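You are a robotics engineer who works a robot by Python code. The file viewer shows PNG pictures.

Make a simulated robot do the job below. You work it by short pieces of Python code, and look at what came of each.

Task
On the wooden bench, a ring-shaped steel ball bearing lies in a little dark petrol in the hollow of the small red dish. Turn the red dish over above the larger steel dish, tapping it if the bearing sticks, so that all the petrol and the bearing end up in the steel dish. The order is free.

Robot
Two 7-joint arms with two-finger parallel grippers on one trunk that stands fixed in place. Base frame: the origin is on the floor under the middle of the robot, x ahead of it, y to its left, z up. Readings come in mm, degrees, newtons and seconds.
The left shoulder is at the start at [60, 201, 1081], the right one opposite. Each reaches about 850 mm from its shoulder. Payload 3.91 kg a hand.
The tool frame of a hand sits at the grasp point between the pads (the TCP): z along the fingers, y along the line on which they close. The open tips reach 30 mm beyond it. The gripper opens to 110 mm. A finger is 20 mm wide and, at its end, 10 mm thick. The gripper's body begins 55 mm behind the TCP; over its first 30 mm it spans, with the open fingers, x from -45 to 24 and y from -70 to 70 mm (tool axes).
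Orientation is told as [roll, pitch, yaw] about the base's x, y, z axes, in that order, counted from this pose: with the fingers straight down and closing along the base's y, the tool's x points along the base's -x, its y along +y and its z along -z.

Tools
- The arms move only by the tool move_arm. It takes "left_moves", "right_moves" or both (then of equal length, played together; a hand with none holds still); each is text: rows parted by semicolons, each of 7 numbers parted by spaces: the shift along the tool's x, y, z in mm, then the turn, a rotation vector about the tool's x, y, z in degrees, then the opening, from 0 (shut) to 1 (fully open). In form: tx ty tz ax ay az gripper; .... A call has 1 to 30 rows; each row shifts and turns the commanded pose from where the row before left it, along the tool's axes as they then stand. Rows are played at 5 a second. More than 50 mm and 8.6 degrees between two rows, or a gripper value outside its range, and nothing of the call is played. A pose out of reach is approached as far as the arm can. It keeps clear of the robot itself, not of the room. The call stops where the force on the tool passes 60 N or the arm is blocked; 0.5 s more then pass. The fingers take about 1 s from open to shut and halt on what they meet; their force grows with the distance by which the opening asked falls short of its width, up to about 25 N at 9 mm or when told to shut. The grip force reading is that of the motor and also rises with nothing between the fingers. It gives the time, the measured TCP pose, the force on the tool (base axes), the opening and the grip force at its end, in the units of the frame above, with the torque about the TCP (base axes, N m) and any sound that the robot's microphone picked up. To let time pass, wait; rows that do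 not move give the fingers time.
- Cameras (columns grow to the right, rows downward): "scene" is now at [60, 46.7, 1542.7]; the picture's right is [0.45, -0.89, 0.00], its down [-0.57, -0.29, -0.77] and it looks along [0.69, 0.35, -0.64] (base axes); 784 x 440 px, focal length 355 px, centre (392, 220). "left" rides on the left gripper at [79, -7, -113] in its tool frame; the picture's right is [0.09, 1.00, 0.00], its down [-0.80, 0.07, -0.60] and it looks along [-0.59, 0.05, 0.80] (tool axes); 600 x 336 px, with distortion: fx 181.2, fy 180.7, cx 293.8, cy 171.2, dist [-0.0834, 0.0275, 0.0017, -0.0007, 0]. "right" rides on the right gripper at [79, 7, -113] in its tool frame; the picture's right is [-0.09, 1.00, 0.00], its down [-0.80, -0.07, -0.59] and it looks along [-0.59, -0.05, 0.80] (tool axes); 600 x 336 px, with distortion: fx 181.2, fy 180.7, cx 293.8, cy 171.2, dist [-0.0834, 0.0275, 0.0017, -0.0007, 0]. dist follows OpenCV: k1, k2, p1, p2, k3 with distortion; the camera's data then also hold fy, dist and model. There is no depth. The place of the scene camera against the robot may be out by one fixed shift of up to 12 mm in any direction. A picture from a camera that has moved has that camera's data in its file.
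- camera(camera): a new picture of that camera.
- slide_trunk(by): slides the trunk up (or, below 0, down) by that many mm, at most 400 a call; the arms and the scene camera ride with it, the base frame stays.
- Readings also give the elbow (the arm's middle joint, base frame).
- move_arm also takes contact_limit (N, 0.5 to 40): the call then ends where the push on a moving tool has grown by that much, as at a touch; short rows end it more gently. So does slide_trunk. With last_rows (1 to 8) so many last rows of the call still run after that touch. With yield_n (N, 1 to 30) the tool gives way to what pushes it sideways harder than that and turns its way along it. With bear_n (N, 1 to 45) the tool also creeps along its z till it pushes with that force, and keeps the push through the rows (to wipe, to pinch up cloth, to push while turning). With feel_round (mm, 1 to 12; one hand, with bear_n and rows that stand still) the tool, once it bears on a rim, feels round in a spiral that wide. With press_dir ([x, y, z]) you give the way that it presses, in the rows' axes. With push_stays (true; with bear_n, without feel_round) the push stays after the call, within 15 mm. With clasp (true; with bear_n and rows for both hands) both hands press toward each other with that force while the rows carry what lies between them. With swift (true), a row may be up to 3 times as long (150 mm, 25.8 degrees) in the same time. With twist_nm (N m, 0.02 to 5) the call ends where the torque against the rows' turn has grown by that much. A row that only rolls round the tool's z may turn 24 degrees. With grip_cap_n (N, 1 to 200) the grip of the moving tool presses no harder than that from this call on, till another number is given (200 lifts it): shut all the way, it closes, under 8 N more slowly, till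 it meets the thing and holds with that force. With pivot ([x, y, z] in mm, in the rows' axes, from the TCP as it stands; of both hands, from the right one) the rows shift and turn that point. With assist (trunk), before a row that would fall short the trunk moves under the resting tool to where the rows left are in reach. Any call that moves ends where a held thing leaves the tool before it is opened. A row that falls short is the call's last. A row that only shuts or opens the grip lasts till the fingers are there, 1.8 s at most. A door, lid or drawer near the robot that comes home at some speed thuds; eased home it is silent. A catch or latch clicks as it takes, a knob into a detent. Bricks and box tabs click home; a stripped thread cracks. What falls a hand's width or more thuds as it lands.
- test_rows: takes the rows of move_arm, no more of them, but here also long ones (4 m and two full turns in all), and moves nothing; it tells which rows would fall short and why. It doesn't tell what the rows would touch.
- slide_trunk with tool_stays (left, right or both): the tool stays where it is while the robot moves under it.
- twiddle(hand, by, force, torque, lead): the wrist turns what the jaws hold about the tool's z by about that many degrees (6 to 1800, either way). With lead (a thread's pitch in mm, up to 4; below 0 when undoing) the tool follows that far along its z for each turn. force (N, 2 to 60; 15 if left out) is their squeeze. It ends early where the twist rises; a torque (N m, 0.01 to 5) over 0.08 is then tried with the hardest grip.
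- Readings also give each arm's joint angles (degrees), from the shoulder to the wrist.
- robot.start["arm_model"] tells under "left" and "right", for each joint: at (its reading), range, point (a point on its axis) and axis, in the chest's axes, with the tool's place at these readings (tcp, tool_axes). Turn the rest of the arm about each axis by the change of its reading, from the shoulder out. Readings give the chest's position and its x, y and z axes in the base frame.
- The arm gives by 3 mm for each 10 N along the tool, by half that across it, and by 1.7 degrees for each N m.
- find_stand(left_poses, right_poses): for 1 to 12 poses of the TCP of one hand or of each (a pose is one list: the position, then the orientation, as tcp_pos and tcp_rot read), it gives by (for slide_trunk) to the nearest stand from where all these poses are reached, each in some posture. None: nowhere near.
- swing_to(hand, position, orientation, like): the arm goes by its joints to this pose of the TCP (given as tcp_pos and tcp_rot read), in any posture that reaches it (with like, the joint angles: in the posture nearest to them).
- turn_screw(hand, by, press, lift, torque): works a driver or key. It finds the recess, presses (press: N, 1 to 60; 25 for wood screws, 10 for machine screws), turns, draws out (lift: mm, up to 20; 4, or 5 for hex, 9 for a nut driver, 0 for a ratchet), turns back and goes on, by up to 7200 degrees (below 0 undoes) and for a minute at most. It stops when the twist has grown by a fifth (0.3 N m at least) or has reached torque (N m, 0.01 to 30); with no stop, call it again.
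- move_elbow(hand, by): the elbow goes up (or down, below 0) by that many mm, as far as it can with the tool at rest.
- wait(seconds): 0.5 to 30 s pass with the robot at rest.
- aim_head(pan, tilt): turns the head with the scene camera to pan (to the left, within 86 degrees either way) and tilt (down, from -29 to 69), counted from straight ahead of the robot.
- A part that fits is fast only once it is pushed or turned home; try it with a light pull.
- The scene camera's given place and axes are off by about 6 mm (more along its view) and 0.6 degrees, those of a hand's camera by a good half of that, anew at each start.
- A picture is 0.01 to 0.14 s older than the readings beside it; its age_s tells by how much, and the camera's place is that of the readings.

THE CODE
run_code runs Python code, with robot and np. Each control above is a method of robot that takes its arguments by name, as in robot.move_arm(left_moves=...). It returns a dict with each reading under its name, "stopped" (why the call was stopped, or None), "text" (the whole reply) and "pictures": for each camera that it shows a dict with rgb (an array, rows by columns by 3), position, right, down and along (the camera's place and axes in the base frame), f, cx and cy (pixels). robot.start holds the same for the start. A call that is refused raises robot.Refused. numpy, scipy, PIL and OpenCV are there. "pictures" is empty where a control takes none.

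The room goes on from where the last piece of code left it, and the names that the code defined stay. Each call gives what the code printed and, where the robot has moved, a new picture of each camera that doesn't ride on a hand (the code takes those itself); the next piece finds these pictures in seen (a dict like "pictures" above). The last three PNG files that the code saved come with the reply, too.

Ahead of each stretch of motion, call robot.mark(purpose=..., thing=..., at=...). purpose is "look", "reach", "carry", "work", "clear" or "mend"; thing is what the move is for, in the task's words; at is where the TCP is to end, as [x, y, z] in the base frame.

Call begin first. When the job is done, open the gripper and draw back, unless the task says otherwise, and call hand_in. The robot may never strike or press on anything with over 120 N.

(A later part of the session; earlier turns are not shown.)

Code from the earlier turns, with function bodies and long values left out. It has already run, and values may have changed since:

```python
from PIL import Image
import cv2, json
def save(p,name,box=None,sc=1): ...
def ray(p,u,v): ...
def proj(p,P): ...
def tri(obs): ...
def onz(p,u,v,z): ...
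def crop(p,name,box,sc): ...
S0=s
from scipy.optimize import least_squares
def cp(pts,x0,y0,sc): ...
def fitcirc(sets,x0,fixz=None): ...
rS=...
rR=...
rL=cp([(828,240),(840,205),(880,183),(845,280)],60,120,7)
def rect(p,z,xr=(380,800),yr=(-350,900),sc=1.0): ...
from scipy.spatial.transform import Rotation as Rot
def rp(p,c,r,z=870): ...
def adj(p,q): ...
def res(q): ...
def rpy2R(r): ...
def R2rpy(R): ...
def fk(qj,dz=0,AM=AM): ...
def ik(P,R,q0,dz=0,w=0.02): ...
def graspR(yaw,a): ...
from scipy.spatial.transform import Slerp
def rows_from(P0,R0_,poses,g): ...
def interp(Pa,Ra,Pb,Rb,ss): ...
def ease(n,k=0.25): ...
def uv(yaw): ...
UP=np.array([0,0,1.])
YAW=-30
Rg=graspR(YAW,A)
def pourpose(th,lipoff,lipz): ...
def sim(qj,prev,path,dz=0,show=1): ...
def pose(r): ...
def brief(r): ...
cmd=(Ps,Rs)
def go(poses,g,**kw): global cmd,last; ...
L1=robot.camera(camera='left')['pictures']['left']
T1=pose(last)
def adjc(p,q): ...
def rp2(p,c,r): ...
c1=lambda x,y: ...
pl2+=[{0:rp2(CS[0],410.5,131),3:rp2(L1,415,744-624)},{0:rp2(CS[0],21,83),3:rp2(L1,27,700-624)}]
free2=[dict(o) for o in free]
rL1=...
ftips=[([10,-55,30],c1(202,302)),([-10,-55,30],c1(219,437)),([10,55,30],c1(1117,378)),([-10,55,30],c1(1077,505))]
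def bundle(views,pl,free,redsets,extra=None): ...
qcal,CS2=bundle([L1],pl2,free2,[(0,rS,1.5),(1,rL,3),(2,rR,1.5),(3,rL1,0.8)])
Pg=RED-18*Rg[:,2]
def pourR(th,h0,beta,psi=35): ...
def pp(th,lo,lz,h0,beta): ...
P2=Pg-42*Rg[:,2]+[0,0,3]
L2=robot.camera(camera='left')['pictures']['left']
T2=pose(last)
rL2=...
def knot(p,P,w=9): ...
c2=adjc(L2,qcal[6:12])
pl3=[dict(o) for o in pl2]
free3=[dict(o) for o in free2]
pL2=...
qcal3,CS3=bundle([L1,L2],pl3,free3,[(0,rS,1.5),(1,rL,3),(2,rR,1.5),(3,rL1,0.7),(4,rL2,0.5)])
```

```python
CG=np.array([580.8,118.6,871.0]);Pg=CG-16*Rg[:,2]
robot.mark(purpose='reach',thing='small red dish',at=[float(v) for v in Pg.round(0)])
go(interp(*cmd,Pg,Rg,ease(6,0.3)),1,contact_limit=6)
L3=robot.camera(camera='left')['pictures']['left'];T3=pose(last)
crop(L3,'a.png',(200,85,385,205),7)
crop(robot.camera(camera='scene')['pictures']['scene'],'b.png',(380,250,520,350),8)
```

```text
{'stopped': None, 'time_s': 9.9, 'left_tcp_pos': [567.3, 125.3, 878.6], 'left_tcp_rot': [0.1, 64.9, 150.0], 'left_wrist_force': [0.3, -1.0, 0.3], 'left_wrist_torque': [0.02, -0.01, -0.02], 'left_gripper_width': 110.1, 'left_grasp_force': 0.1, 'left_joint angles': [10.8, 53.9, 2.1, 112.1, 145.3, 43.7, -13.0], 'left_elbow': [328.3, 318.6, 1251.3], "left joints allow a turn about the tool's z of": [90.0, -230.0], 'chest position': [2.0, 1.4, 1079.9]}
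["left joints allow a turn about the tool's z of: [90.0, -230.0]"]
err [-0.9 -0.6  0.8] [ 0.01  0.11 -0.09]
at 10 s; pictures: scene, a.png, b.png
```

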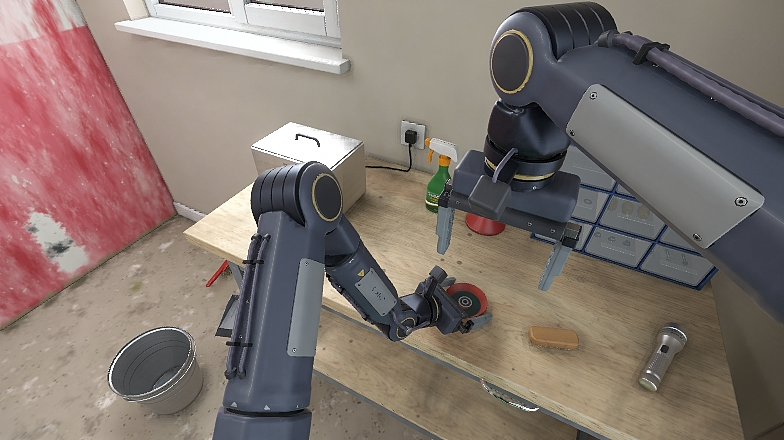

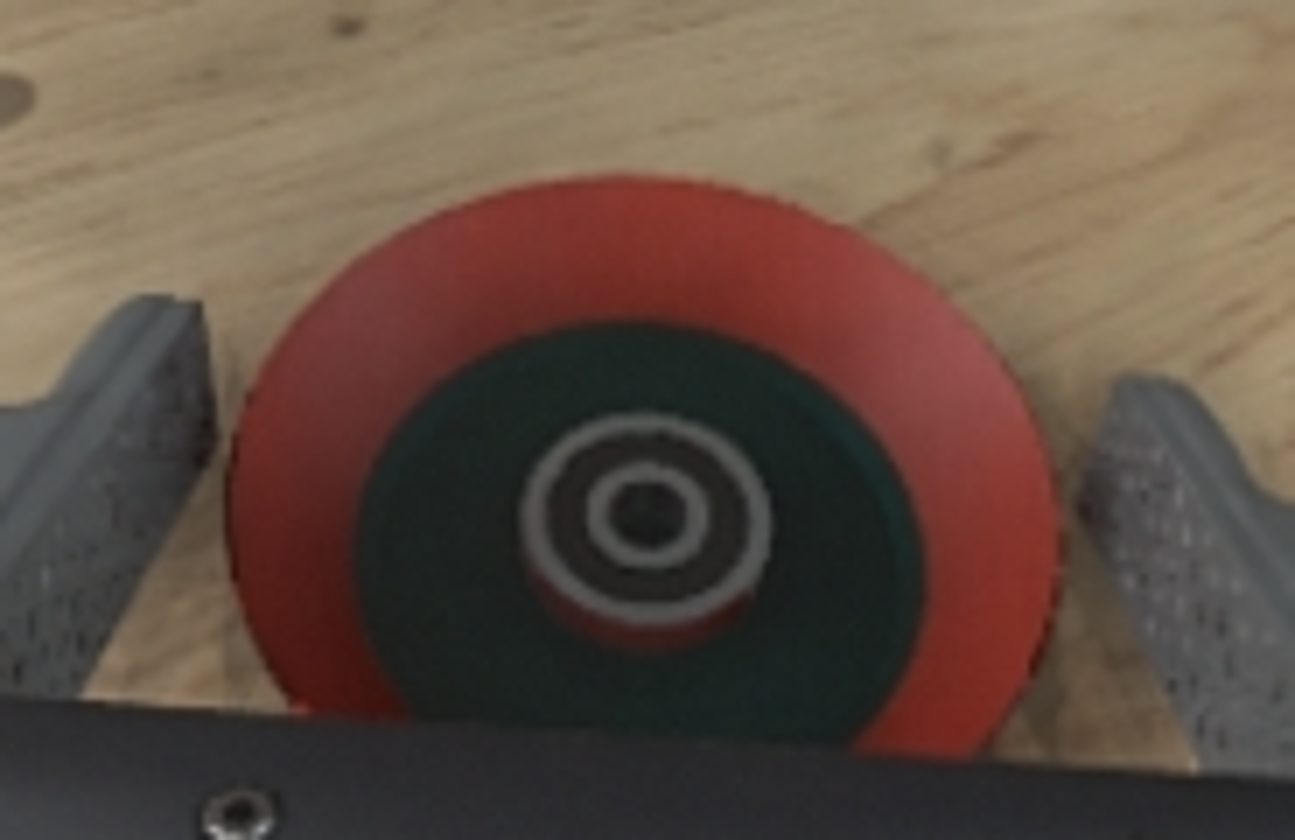

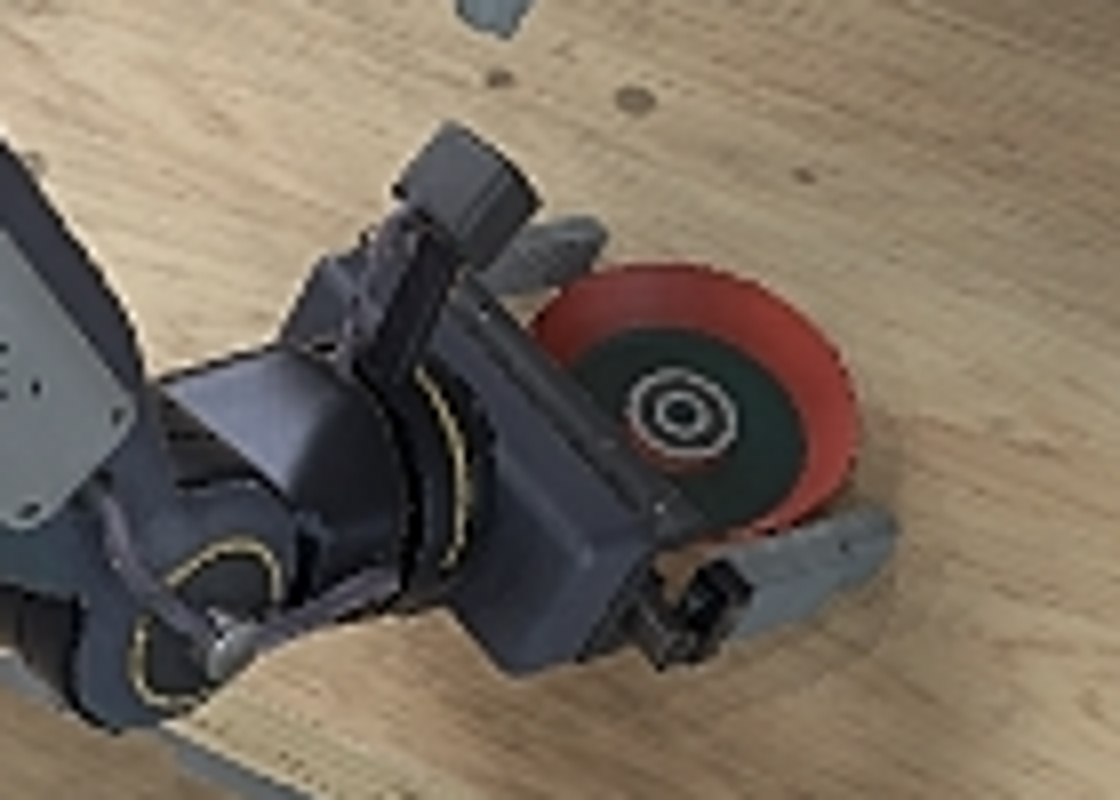

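```python
rL3=[c1(*a) for a in[(290,705),(240,600),(224,510),(240,415),(300,330),(390,245),(500,192),(620,174),(740,186),(860,232),(960,318),(1035,430),(1064,540),(1052,630),(1015,705),(978,755)]]
for qq in(qcal,qcal3):
    c3=adjc(L3,qq[6:12])
    for z in(864,867,870,873):
        f,s_=fitcirc([(c3,rL3)],[580,118,0,48],z);print(z,f,s_,T3[1].T@(np.r_[f[:2],z]-T3[0]))
```

```text
864 [583.3 117.1  -1.7  50.8] 0.54 [-5.6  -0.94 22.45]
867 [581.6 118.3   0.   49.6] 0.53 [-3.77 -1.12 19.3 ]
870 [579.9 119.4  -0.1  48.4] 0.52 [-1.91 -1.22 16.2 ]
873 [578.2 120.6  -0.   47.3] 0.51 [-0.07 -1.4  13.05]
864 [584.7 115.9  -9.3  50.9] 0.51 [-4.84 -0.6  24.09]
867 [583.1 117.    0.   49.7] 0.5 [-2.94 -0.75 21.07]
870 [581.5 118.2  -0.3  48.5] 0.48 [-1.07 -0.98 18.  ]
873 [579.8 119.3  -2.3  47.3] 0.47 [ 0.79 -1.08 14.89]
at 10 s; pictures: none, as the robot has not moved
```

```python
robot.mark(purpose='reach',thing='small red dish',at=[float(v) for v in Pg.round(0)])
G=0.76
go([cmd]*4,[0.93,0.88,0.82,G])
L4=robot.camera(camera='left')['pictures']['left'];T4=pose(last)
crop(L4,'a.png',(200,85,385,205),7)
```

```text
{'stopped': None, 'time_s': 11.3, 'left_tcp_pos': [567.7, 124.9, 878.9], 'left_tcp_rot': [-0.3, 65.2, 149.6], 'left_wrist_force': [0.2, 0.1, 0.0], 'left_mean force': [-0.17, 0.0, 0.02], 'left_wrist_torque': [-0.01, 0.01, 0.01], 'left_gripper_width': 93.7, 'left_grasp_force': 23.8, 'left_joint angles': [10.7, 53.9, 2.0, 112.0, 145.4, 43.9, -13.2], 'left_elbow': [328.9, 316.3, 1252.3], "left joints allow a turn about the tool's z of": [90.0, -230.0], 'chest position': [1.9, 1.4, 1079.9]}
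["left joints allow a turn about the tool's z of: [90.0, -230.0]"]
err [-0.5 -1.   1.1] [ 0.01 -0.24 -0.13]
at 11 s; pictures: scene, a.png
```

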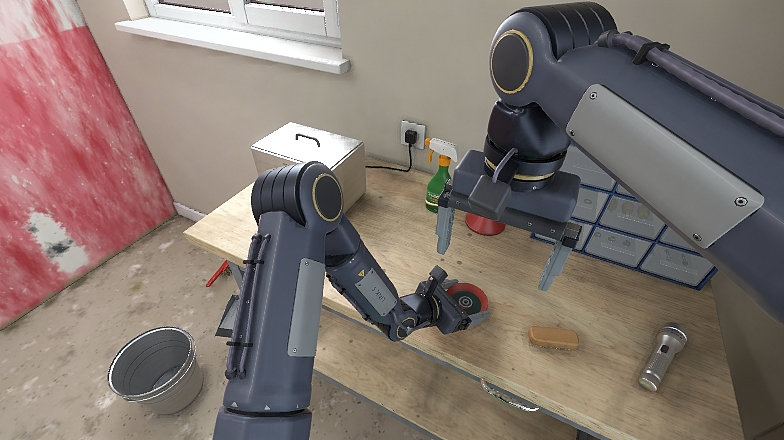

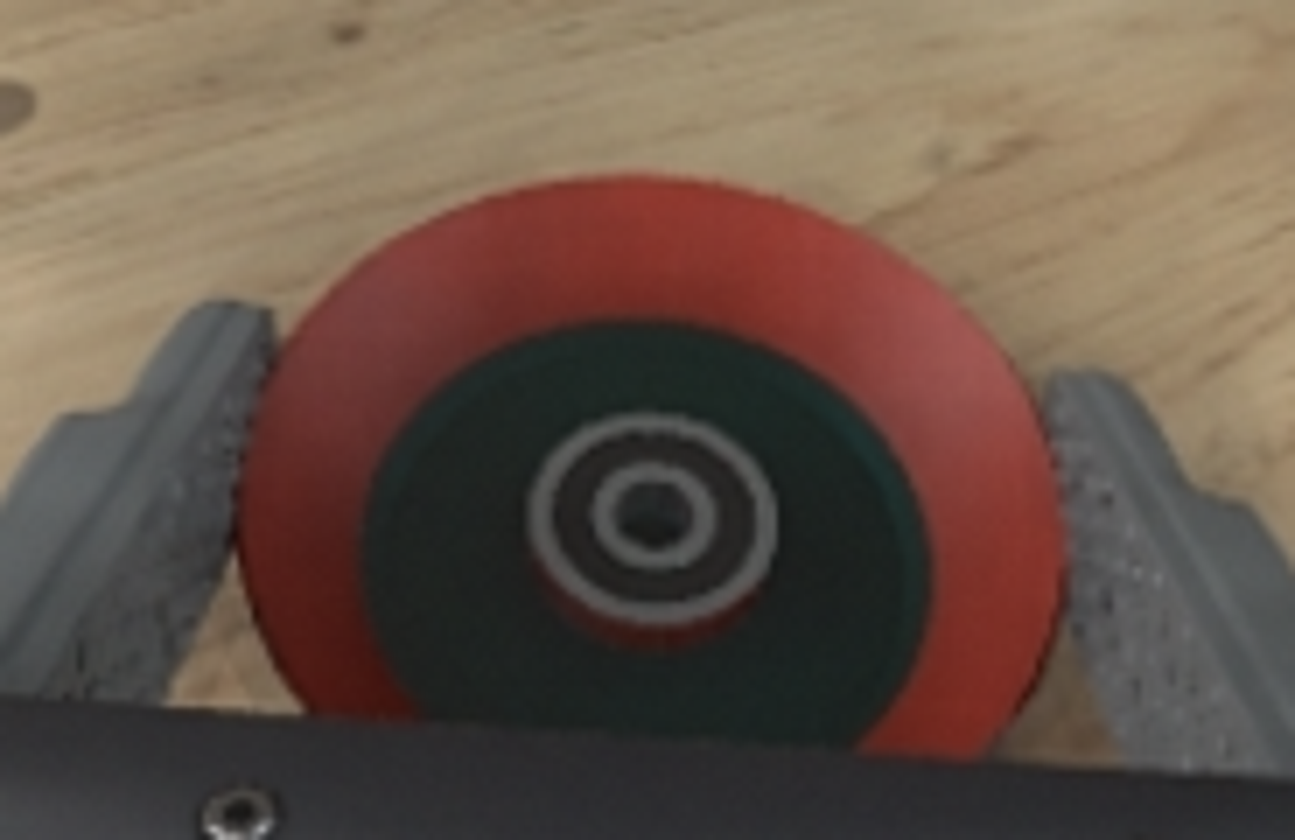

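```python
import itertools
def box(c,ax,h,n=4):
    g=np.array(list(itertools.product(*[np.linspace(-1,1,n)]*3)));g=g[np.abs(g).max(1)==1]
    return np.array(c)+(g*h)@np.array(ax)
I3=np.eye(3)
cax=np.array([[0.09,1,0],[-0.8,0.07,-0.6],[-0.59,0.05,0.8]])
CAMB=box(np.array([79,-7,-113])-13*cax[2],cax,[16,16,17])
FING=np.vstack([box([0,s*55,-12.5],I3,[10,8,42.5],6) for s in(-1,1)])
BODY=np.vstack([box([-10.5,0,-70],I3,[34.5,70,15],7),box([-10.5,0,-90],I3,[34.5,65,10],6)])
an=np.radians(np.arange(0,360,15))
WR=np.vstack([np.c_[r*np.cos(an),r*np.sin(an),np.full(len(an),z)] for r,z in((45,-110),(48,-140),(52,-175),(60,-205),(45,-245))])
DC=np.array([-2,0,18.]);nT=Rg.T@UP;dT=Rg.T@uv(YAW);yT=np.array([0,1.,0])
DISH=np.vstack([DC+h*nT+r*(np.outer(np.cos(an),dT)+np.outer(np.sin(an),yT)) for r,h in((48.5,0),(41,-10),(34,-20))])
S4=robot.camera(camera='scene')['pictures']['scene'];c=adj(S4,qcal3[:6])
im=np.array(Image.fromarray(S4['rgb']).crop((360,240,520,360)).resize((1280,960),Image.BICUBIC))
for pts,col in((CAMB,(255,255,0)),(FING,(0,255,0)),(BODY,(0,255,255)),(WR,(255,0,255)),(DISH,(255,255,255))):
    for u,v in proj(c,T4[0]+pts@T4[1].T): cv2.circle(im,(int((u-360)*8),int((v-240)*8)),2,col,-1)
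Image.fromarray(im).save('a.png')
ST=np.array([561.5,556.5,900.]);ZB=850;RR=48.3
def clear(P,R):
    out={}
    for nm,pts in dict(cam=CAMB,fing=FING,body=BODY,wr=WR,dish=DISH).items():
        W=P+pts@R.T;r=np.hypot(*(W[:,:2]-ST[:2]).T);X=np.c_[r,W[:,2]]
        a=np.array([62,ZB]);b=np.array([79,900.]);t=np.clip((X-a)@(b-a)/((b-a)@(b-a)),0,1)
        ds=np.linalg.norm(X-a-np.outer(t,b-a),axis=1)-2
        db=np.where(W[:,0]>440,W[:,2]-ZB,np.hypot(440-W[:,0],np.maximum(W[:,2]-ZB,0)))
        dx=np.where(W[:,2]<1060,655-W[:,0],99)
        out[nm]=(int(ds.min()),int(db.min()),int(dx.min()))
    return out
H0=-27
def pp(th,lo,lz):
    R,pl_,ph=pourR(th,H0,0)
    C=np.r_[ST[:2],lz]+lo*ph-RR*pl_
    return C-R@DC,R
for th in(0,15,30,45,60,75,90,105,120,135,150,165,180):
    lo=np.interp(th,[0,60,120,180],[-8,-12,-12,-18])
    for lz in range(885,1100,2):
        cl=clear(*pp(th,lo,lz))
        if min(min(v[:2]) for v in cl.values())>=16: break
    print(th,lo,lz,cl)
```

```text
0 -8.0 939 {'cam': (168, 205, 99), 'fing': (26, 76, 77), 'body': (58, 80, 137), 'wr': (113, 106, 99), 'dish': (17, 69, 71)}
15 -9.0 923 {'cam': (170, 219, 99), 'fing': (25, 62, 66), 'body': (62, 85, 117), 'wr': (119, 128, 99), 'dish': (16, 57, 66)}
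30 -10.0 911 {'cam': (172, 224, 99), 'fing': (20, 53, 49), 'body': (66, 92, 90), 'wr': (123, 150, 99), 'dish': (17, 50, 56)}
45 -11.0 899 {'cam': (165, 214, 99), 'fing': (16, 44, 29), 'body': (64, 97, 63), 'wr': (122, 163, 99), 'dish': (18, 45, 42)}
60 -12.0 893 {'cam': (144, 196, 99), 'fing': (16, 42, 15), 'body': (62, 105, 41), 'wr': (122, 171, 99), 'dish': (24, 42, 32)}
75 -12.0 885 {'cam': (115, 165, 99), 'fing': (16, 35, 23), 'body': (50, 100, 41), 'wr': (112, 162, 99), 'dish': (29, 34, 37)}
90 -12.0 885 {'cam': (96, 134, 204), 'fing': (18, 34, 48), 'body': (41, 88, 71), 'wr': (101, 147, 99), 'dish': (33, 34, 50)}
105 -12.0 889 {'cam': (85, 104, 235), 'fing': (16, 36, 76), 'body': (34, 76, 99), 'wr': (90, 126, 99), 'dish': (36, 38, 63)}
120 -12.0 901 {'cam': (81, 79, 252), 'fing': (17, 47, 80), 'body': (33, 69, 127), 'wr': (85, 106, 99), 'dish': (41, 50, 70)}
135 -13.5 911 {'cam': (78, 49, 248), 'fing': (16, 56, 79), 'body': (27, 60, 138), 'wr': (77, 80, 203), 'dish': (44, 60, 75)}
150 -15.0 923 {'cam': (74, 20, 234), 'fing': (16, 67, 81), 'body': (19, 52, 149), 'wr': (70, 54, 214), 'dish': (48, 72, 78)}
165 -16.5 983 {'cam': (46, 16, 211), 'fing': (61, 108, 81), 'body': (47, 85, 150), 'wr': (63, 71, 212), 'dish': (94, 132, 76)}
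180 -18.0 1047 {'cam': (17, 33, 180), 'fing': (103, 155, 80), 'body': (82, 123, 140), 'wr': (64, 76, 199), 'dish': (145, 197, 75)}
at 11 s; pictures: a.png
```

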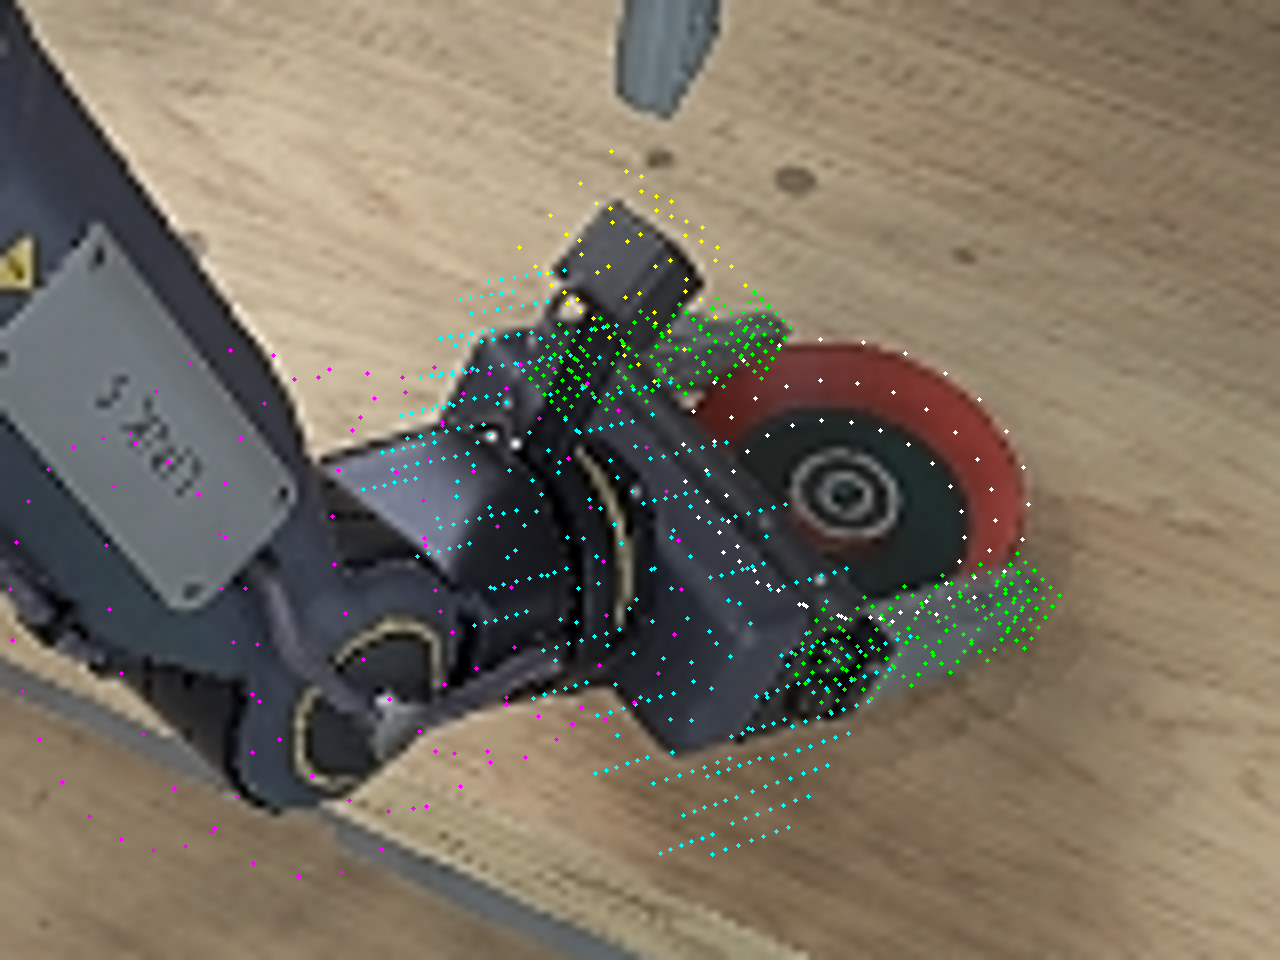

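```python
TH=[0,15,30,45,60,75,90,105,120,135,150,165,180]
LZ=[945,930,918,909,905,903,903,905,913,928,955,1000,1052]
from scipy.interpolate import PchipInterpolator
lzf=PchipInterpolator(TH,LZ)
def pz(th): return pp(th,np.interp(th,[0,60,120,180],[-8,-13,-13,-18]),float(lzf(th)))
def sm(t): t=np.clip(t,0,1);return t*t*(3-2*t)
def carry(Pa,Ra,Pb,Rb,N=26):
    sl=Slerp([0,1],Rot.from_matrix([Ra,Rb]));out=[]
    for t in np.arange(1,N+1)/N:
        s=sm((t-0.1)/0.9);P=Pa+(Pb-Pa)*s;P[2]=Pa[2]+(Pb[2]-Pa[2])*sm(t/0.42)
        out.append((P,sl(s).as_matrix()))
    return out
Pp,Rp=pz(0)
cp_=carry(*cmd,Pp,Rp)
print(min(min(v[0] for v in clear(*p).values()) for p in cp_))
print(robot.test_rows(left_moves=rows_from(*cmd,cp_[3::4]+[pz(t) for t in range(0,181,10)],G))['text'])
robot.mark(purpose='carry',thing='small red dish',at=[float(v) for v in Pp.round(0)])
go(cp_,G)
L5=robot.camera(camera='left')['pictures']['left'];T5=pose(last)
c=adjc(L5,qcal3[6:12]);im=np.array(Image.fromarray(L5['rgb']).resize((1200,672),Image.BICUBIC))
for u,v in proj(c,ST+79*np.c_[np.cos(an),np.sin(an),0*an]): cv2.circle(im,(int(u*2),int(v*2)),2,(255,255,0),-1)
Image.fromarray(im).save('l.png')
```

```text
23
every row is in reach
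{'stopped': 'stopped in row 12 (left hand): the held thing left the tool; the commanded pose is now the measured one', 'time_s': 14.0, 'left_tcp_pos': [555.5, 240.9, 950.9], 'left_tcp_rot': [0.0, 65.0, 150.4], 'left_wrist_force': [0.2, -0.5, 0.3], 'left_wrist_torque': [0.03, 0.02, -0.01], 'left_gripper_width': 84.0, 'left_grasp_force': 0.0, 'left_joint angles': [27.7, 36.2, 6.7, 113.0, 114.7, 34.5, 10.6], 'left_elbow': [237.3, 384.2, 1305.6], "left joints allow a turn about the tool's z of": [200.0, -230.0], 'chest position': [1.5, 0.4, 1080.1]}
["left joints allow a turn about the tool's z of: [200.0, -230.0]", 'stopped in row 12 (left hand): the held thing left the tool; the commanded pose is now the measured one']
err [  34.2 -372.3   -3.5] [-0.   0.  -2.6]
at 14 s; pictures: scene, l.png
```

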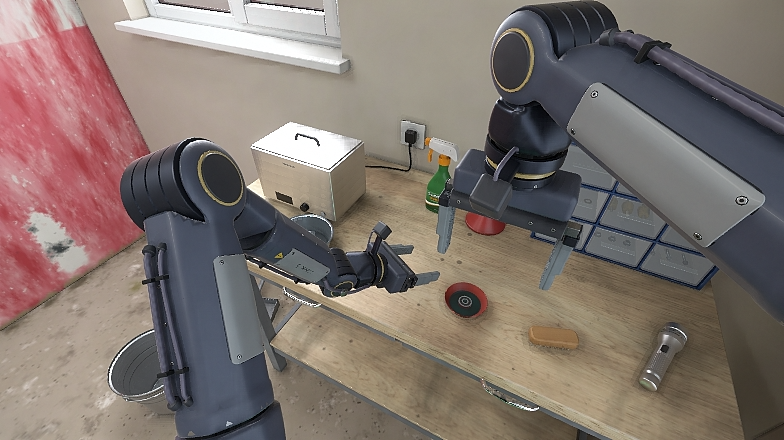

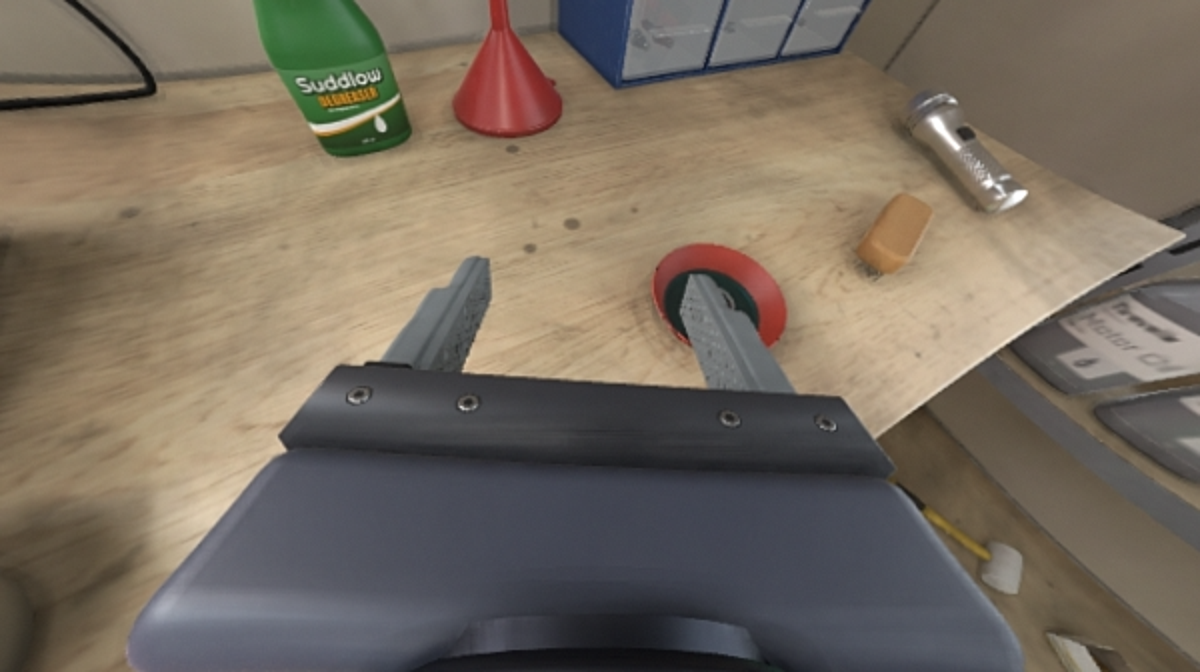

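```python
S5=seen['scene']
a=[np.array(Image.fromarray(p['rgb']).crop((430,265,505,335)).resize((600,560),Image.BICUBIC)) for p in (S0,S5)]
Image.fromarray(np.hstack(a)).save('a.png')
crop(L5,'b.png',(310,105,410,190),12)
print(last['text'])
c=adjc(L4,qcal3[6:12])
im=np.array(Image.fromarray(L4['rgb']).crop((200,85,385,205)).resize((185*7,120*7),Image.BICUBIC))
for sgn in(-1,1):
  for x in(-10,0,10):
    for z in(30,20,10,0,-10):
        u,v=proj(c,T4[0]+T4[1]@[x,sgn*46.85,z])[0];cv2.circle(im,(int((u-200)*7),int((v-85)*7)),3,(255,255,0) if x else (0,255,255),-1)
Image.fromarray(im).save('c.png')
```

```text
time_s: 14.0
left_tcp_pos: [555.5, 240.9, 950.9]
left_tcp_rot: [0.0, 65.0, 150.4]
left_wrist_force: [0.2, -0.5, 0.3]
left_wrist_torque: [0.03, 0.02, -0.01]
left_gripper_width: 84.0
left_grasp_force: 0.0
left_joint angles: [27.7, 36.2, 6.7, 113.0, 114.7, 34.5, 10.6]
left_elbow: [237.3, 384.2, 1305.6]
right_tcp_pos: [370.5, 71.6, 1245.4]
right_tcp_rot: [-0.1, 0.2, 0.1]
right_wrist_force: [-0.2, -0.3, 0.6]
right_wrist_torque: [0.02, 0.02, -0.03]
right_gripper_width: 109.9
right_grasp_force: 0.1
right_joint angles: [-48.9, 32.6, 4.1, 63.0, -14.4, 100.4, 52.1]
right_elbow: [179.7, -169.5, 1394.4]
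left joints allow a turn about the tool's z of: [200.0, -230.0]
trunk travel left (down, up): [-524.0, 66.0]
chest position: [1.5, 0.4, 1080.1]
chest axes: [[1.0, 0.0001, -0.0021], [-0.0001, 1.0, -0.0005], [0.0021, 0.0005, 1.0]]
head pan, tilt: [27.0, 39.6]
stopped in row 12 (left hand): the held thing left the tool; the commanded pose is now the measured one
at 14 s; pictures: a.png, b.png, c.png
```

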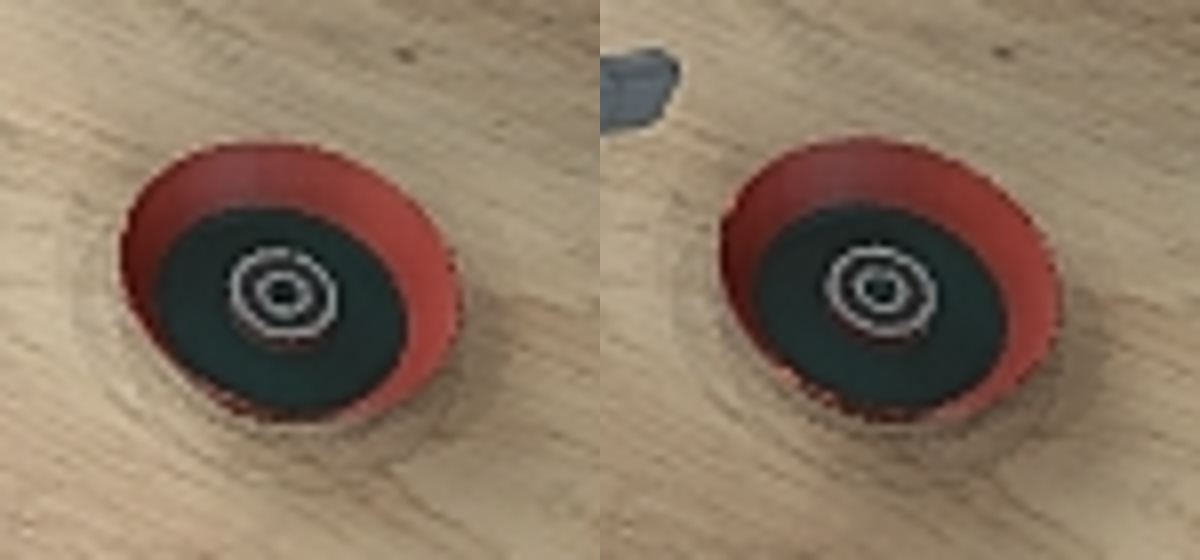

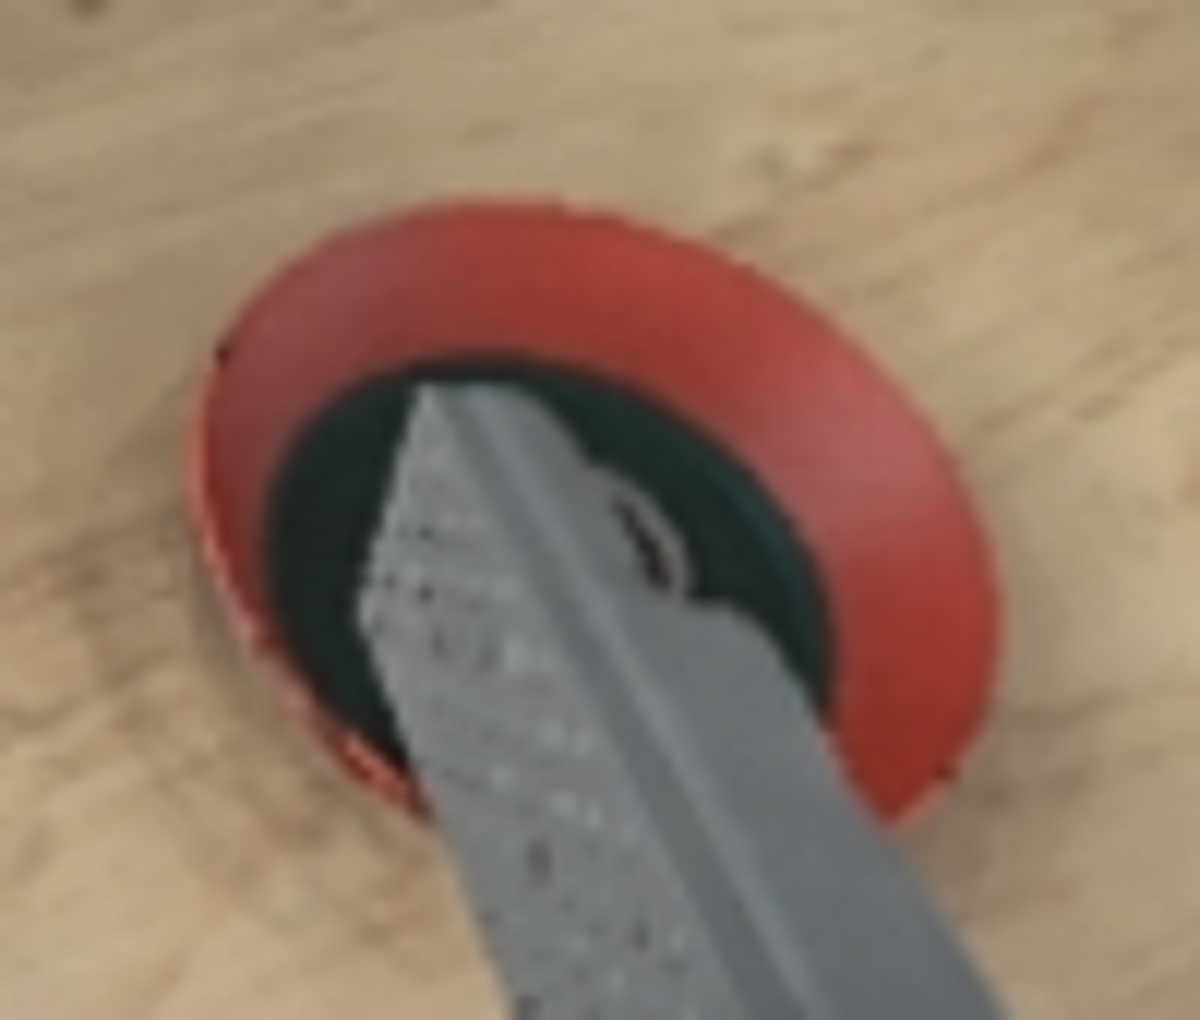

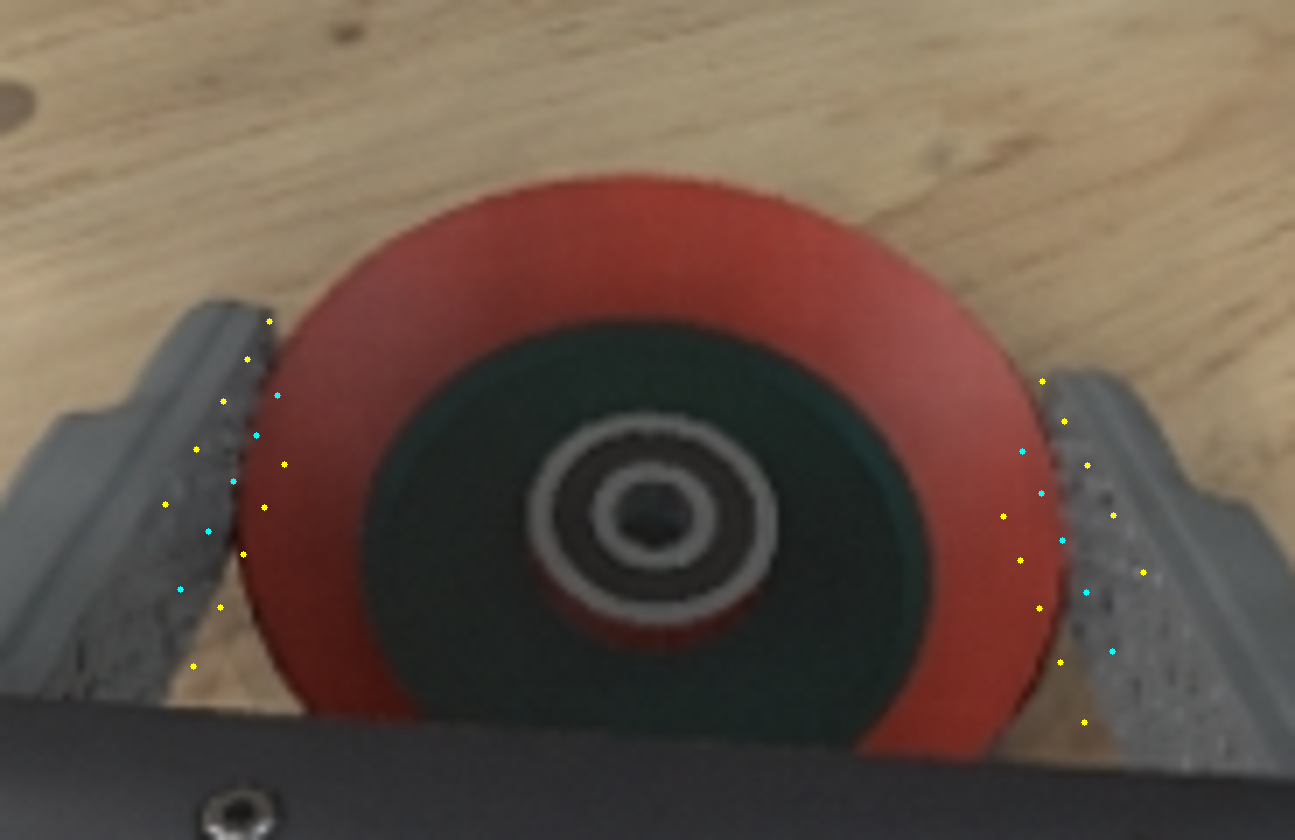

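```python
def z4(p,b): return np.array(Image.fromarray(p['rgb']).crop(b).resize(((b[2]-b[0])*10,(b[3]-b[1])*10),Image.BICUBIC)).astype(float)
im=np.hstack([z4(L3,(222,120,252,185)),z4(L4,(222,120,252,185)),z4(L3,(338,125,368,190)),z4(L4,(338,125,368,190))])
Image.fromarray(np.clip(255*(im/150)**0.8,0,255).astype('u1')).save('a.png')
def rimpts(p,cen,r,qq,n=48):
    from scipy.ndimage import map_coordinates
    c=adjc(p,qq[6:12]);f=p['rgb'].astype(float);red=(f[...,0]-f[...,1])/(f[...,0]+f[...,1]+1)
    out=[]
    for a in np.radians(np.arange(0,360,360/n)):
        e=np.array([np.cos(a),np.sin(a),0]);rs=np.linspace(r-5,r+5,81)
        u=proj(c,cen+np.outer(rs,e));v=map_coordinates(red,[u[:,1]-.5,u[:,0]-.5],order=1)
        hi,lo=v[:16].mean(),v[-12:].mean()
        if hi-lo<0.15 or v[:16].min()<0.25: continue
        k=np.where(v>(hi+lo)/2)[0].max()
        if k<78: out.append(tuple(u[k]))
    return out
cen=np.array([580.5,118.4,869])
views=[L1,L2,L3,L5]
rims=[rimpts(p,cen,48.6,qcal3) for p in views];print([len(r) for r in rims])
rims[2]=[u for u in rims[2] if u[1]<180]
kn={}
for vi,p in enumerate(views):
    c=adjc(p,qcal3[6:12])
    for i in(2,3,6):
        P=np.r_[qcal3[27+2*i:29+2*i],qcal3[18]];u=knot(p if 0 else c,P,9 if i!=6 else 5);kn[vi,i]=u;print(vi,i,(proj(c,P)[0]-u).round(1))
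def res(q):
    r=list(q[0:3]/2.5)+list(q[3:6]/0.35)
    cs=[]
    for vi,p in enumerate(views):
        e=q[17+6*vi:23+6*vi];r+=list(e[:3]/0.5)+list(e[3:]/0.12);cs.append(adj(adjc(p,q[:6]),e))
    for (vi,i),u in kn.items():
        k=11+2*(2,3,6).index(i);r+=list((proj(cs[vi],[q[k],q[k+1],q[6]])[0]-u)/0.3)
    for vi,pts in enumerate(rims):
        for u,v in pts:
            X=onz(cs[vi],u,v,q[9]);r.append((np.hypot(X[0]-q[7],X[1]-q[8])-q[10])/0.5)
    c=adjc(L1,q[:6])
    for P,u in ftips: r+=list((proj(c,T1[0]+T1[1]@P)[0]-u)/1.0)
    return np.array(r)
q0=np.r_[qcal3[6:12],849,cen,48.6,qcal3[31:35],qcal3[39:41],np.zeros(24)]
o=least_squares(res,q0);qh=o.x;sd=np.sqrt(np.diag(np.linalg.inv(o.jac.T@o.jac)))
print(qh[:6],'bench',qh[6],sd[6],'red',qh[7:11],sd[7:11],np.sqrt(np.mean(o.fun**2)));print(qh[17:].reshape(4,6))
print('in tool at grip',T4[1].T@(qh[7:10]-T4[0]))
```

```text
[41, 41, 36, 35]
0 2 [-0.2  0.1]
0 3 [-0.3  0.2]
0 6 [-0.1  0.3]
1 2 [ 0.2 -0.6]
1 3 [ 0.3 -0.5]
1 6 [ 0.3 -0.6]
2 2 [0.3 1.7]
2 3 [0.5 1.9]
2 6 [0.1 1.3]
3 2 [-0.2 -0.2]
3 3 [-0.5 -0.1]
3 6 [-0.2 -0.1]
[-1.45  1.92  4.6  -0.15 -0.01 -0.05] bench 850.1750434239079 1.480698117180165 red [578.82 120.33 872.08  47.38] [0.95 0.8  1.27 0.24] 0.5144274890690852
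[[-0.13  0.55 -0.2   0.05  0.08 -0.01]
 [ 0.76 -0.52  0.34 -0.08 -0.12 -0.03]
 [-0.28 -0.03 -0.11 -0.    0.01  0.08]
 [-0.35 -0.   -0.04  0.02  0.03 -0.04]]
in tool at grip [-1.2  -1.61 13.67]
at 14 s; pictures: a.png
```

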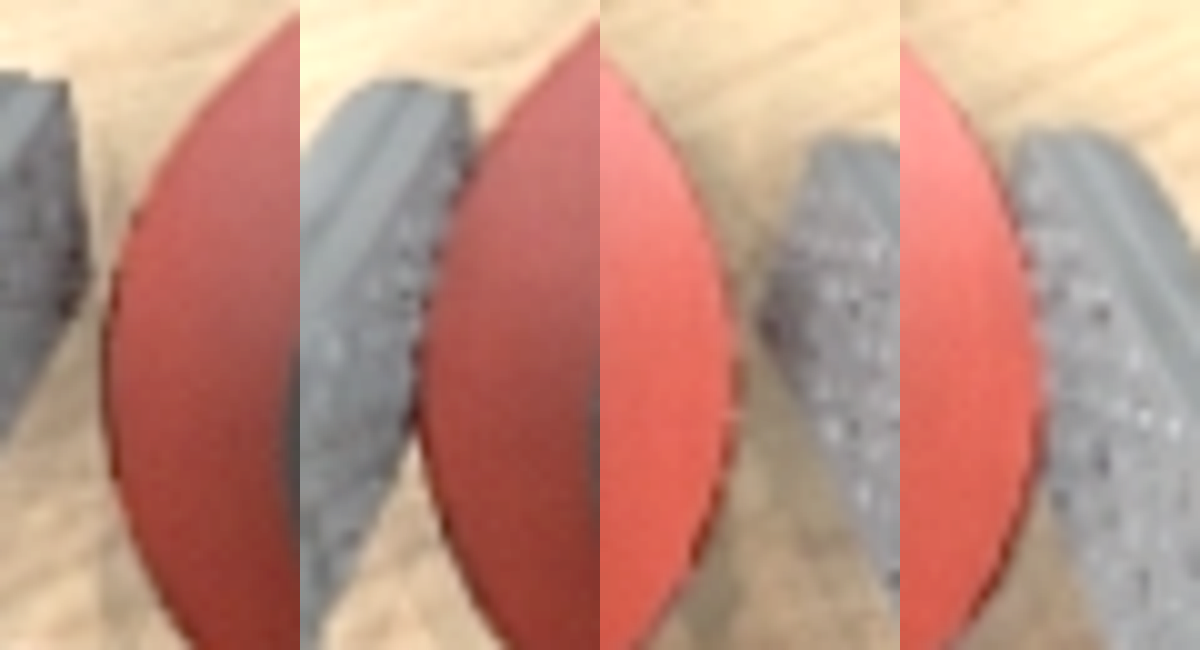

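```python
RED=np.array([579.3,119.3,872.0]);RR=47.5
DC=np.array([2,0,14.]);Pg=RED-Rg@DC
def bez(pts,s):
    pts=[np.array(p,float) for p in pts]
    while len(pts)>1: pts=[a+(b-a)*s for a,b in zip(pts,pts[1:])]
    return pts[0]
Pa,Ra=cmd;ap=-20*uv(YAW)
sl=Slerp([0,1],Rot.from_matrix([Ra,Rg]))
ps=[(bez([Pa,Pg+ap+[0,0,78],Pg+ap+[0,0,62],Pg+0.5*ap+[0,0,30],Pg],s),sl(min(1,s*2)).as_matrix()) for s in sm(np.arange(1,14)/13)]
for P,R in ps: print((P-Pg).round(1),(R.T@(P-Pg))[1].round(1))
robot.mark(purpose='mend',thing='small red dish',at=[float(v) for v in Pg.round(0)])
go(ps,1)
L6=robot.camera(camera='left')['pictures']['left'];T6=pose(last)
crop(L6,'a.png',(200,85,385,205),7)
```

```text
[-12.4 107.9  75. ] -87.7
[-13.3  90.6  75.1] -72.1
[-14.3  68.6  74.5] -52.5
[-15.1  47.5  72. ] -33.7
[-15.2  30.5  67.1] -18.9
[-14.5  18.8  59.6] -9.0
[-12.8  11.5  49.8] -3.6
[-10.3   7.2  38.5] -1.1
[-7.5  4.6 26.9] -0.2
[-4.6  2.7 16.3] -0.0
[-2.2  1.3  7.7] -0.0
[-0.6  0.3  2. ] -0.0
[0. 0. 0.] 0.0
{'stopped': None, 'time_s': 17.1, 'left_tcp_pos': [569.1, 126.3, 876.5], 'left_tcp_rot': [0.2, 65.1, 150.3], 'left_wrist_force': [0.7, 0.3, 0.6], 'left_wrist_torque': [0.0, -0.05, 0.0], 'left_gripper_width': 110.2, 'left_grasp_force': 0.0, 'left_joint angles': [10.4, 53.9, 1.7, 111.8, 145.4, 43.7, -12.6], 'left_elbow': [329.6, 315.5, 1250.9], "left joints allow a turn about the tool's z of": [90.0, -230.0], 'chest position': [1.4, 0.7, 1080.1]}
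["left joints allow a turn about the tool's z of: [90.0, -230.0]"]
err [1.5 0.2 0.4] [-0.12 -0.04  0.12]
at 17 s; pictures: scene, a.png
```

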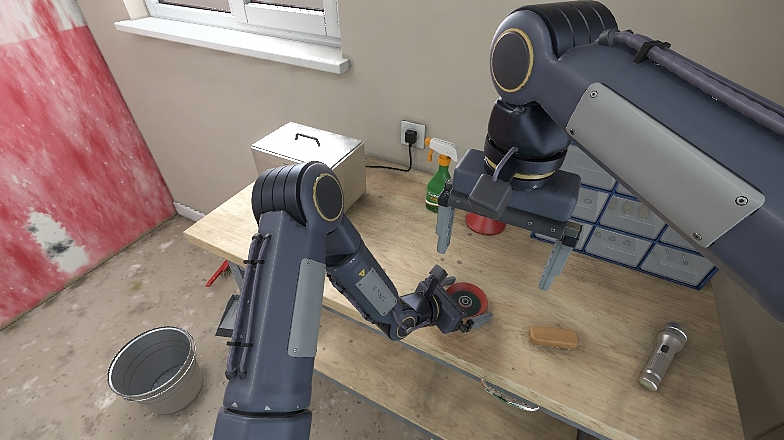

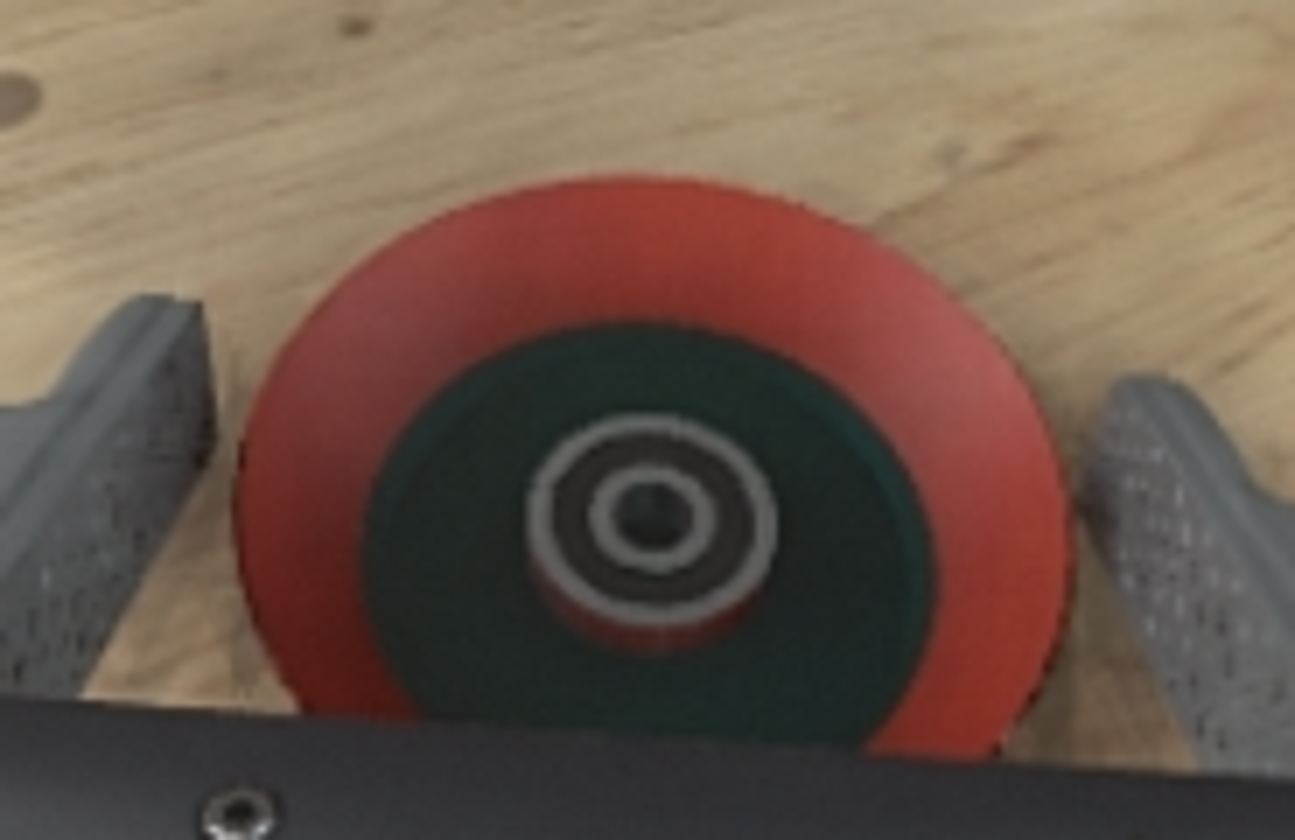

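```python
robot.mark(purpose='mend',thing='small red dish',at=[float(v) for v in (Pg+[0,0,5]).round(0)])
Pl=Pg+[0,0,-1]
go([(Pl,Rg)]*4,[0.92,0.86,0.7,0]);print(last.get('left_mean force'))
L7=robot.camera(camera='left')['pictures']['left'];T7=pose(last)
go([(Pl+[0,0,h],Rg) for h in(1,3,5,5,5,5)],0)
L8=robot.camera(camera='left')['pictures']['left'];T8=pose(last)
crop(L7,'a.png',(200,85,385,205),7);crop(L8,'b.png',(200,85,385,205),7)
```

```text
{'stopped': None, 'time_s': 18.8, 'left_tcp_pos': [568.7, 126.1, 875.8], 'left_tcp_rot': [0.3, 65.2, 150.4], 'left_wrist_force': [0.0, 1.1, -0.2], 'left_mean force': [-0.1, -0.2, 0.16], 'left_wrist_torque': [-0.01, -0.03, 0.04], 'left_gripper_width': 93.4, 'left_grasp_force': 24.8, 'left_joint angles': [10.7, 54.0, 1.7, 111.8, 145.1, 43.8, -12.4], 'left_elbow': [329.9, 314.1, 1249.4], "left joints allow a turn about the tool's z of": [90.0, -230.0], 'chest position': [1.5, 0.7, 1080.1]}
["left joints allow a turn about the tool's z of: [90.0, -230.0]"]
err [1.1 0.  0.7] [-0.21 -0.11  0.13]
[-0.1, -0.2, 0.16]
{'stopped': None, 'time_s': 20.1, 'left_tcp_pos': [568.4, 126.2, 880.5], 'left_tcp_rot': [0.3, 65.2, 150.4], 'left_wrist_force': [0.0, -0.2, -0.5], 'left_mean force': [0.05, -0.21, -0.78], 'left_wrist_torque': [-0.02, 0.01, 0.01], 'left_gripper_width': 93.4, 'left_grasp_force': 24.7, 'left_joint angles': [10.4, 53.2, 1.8, 112.1, 145.3, 43.4, -12.3], 'left_elbow': [326.0, 317.4, 1255.6], "left joints allow a turn about the tool's z of": [100.0, -230.0], 'chest position': [1.5, 0.7, 1080.1]}
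["left joints allow a turn about the tool's z of: [100.0, -230.0]"]
err [0.8 0.1 0.4] [-0.21 -0.11  0.13]
at 20 s; pictures: scene, a.png, b.png
```

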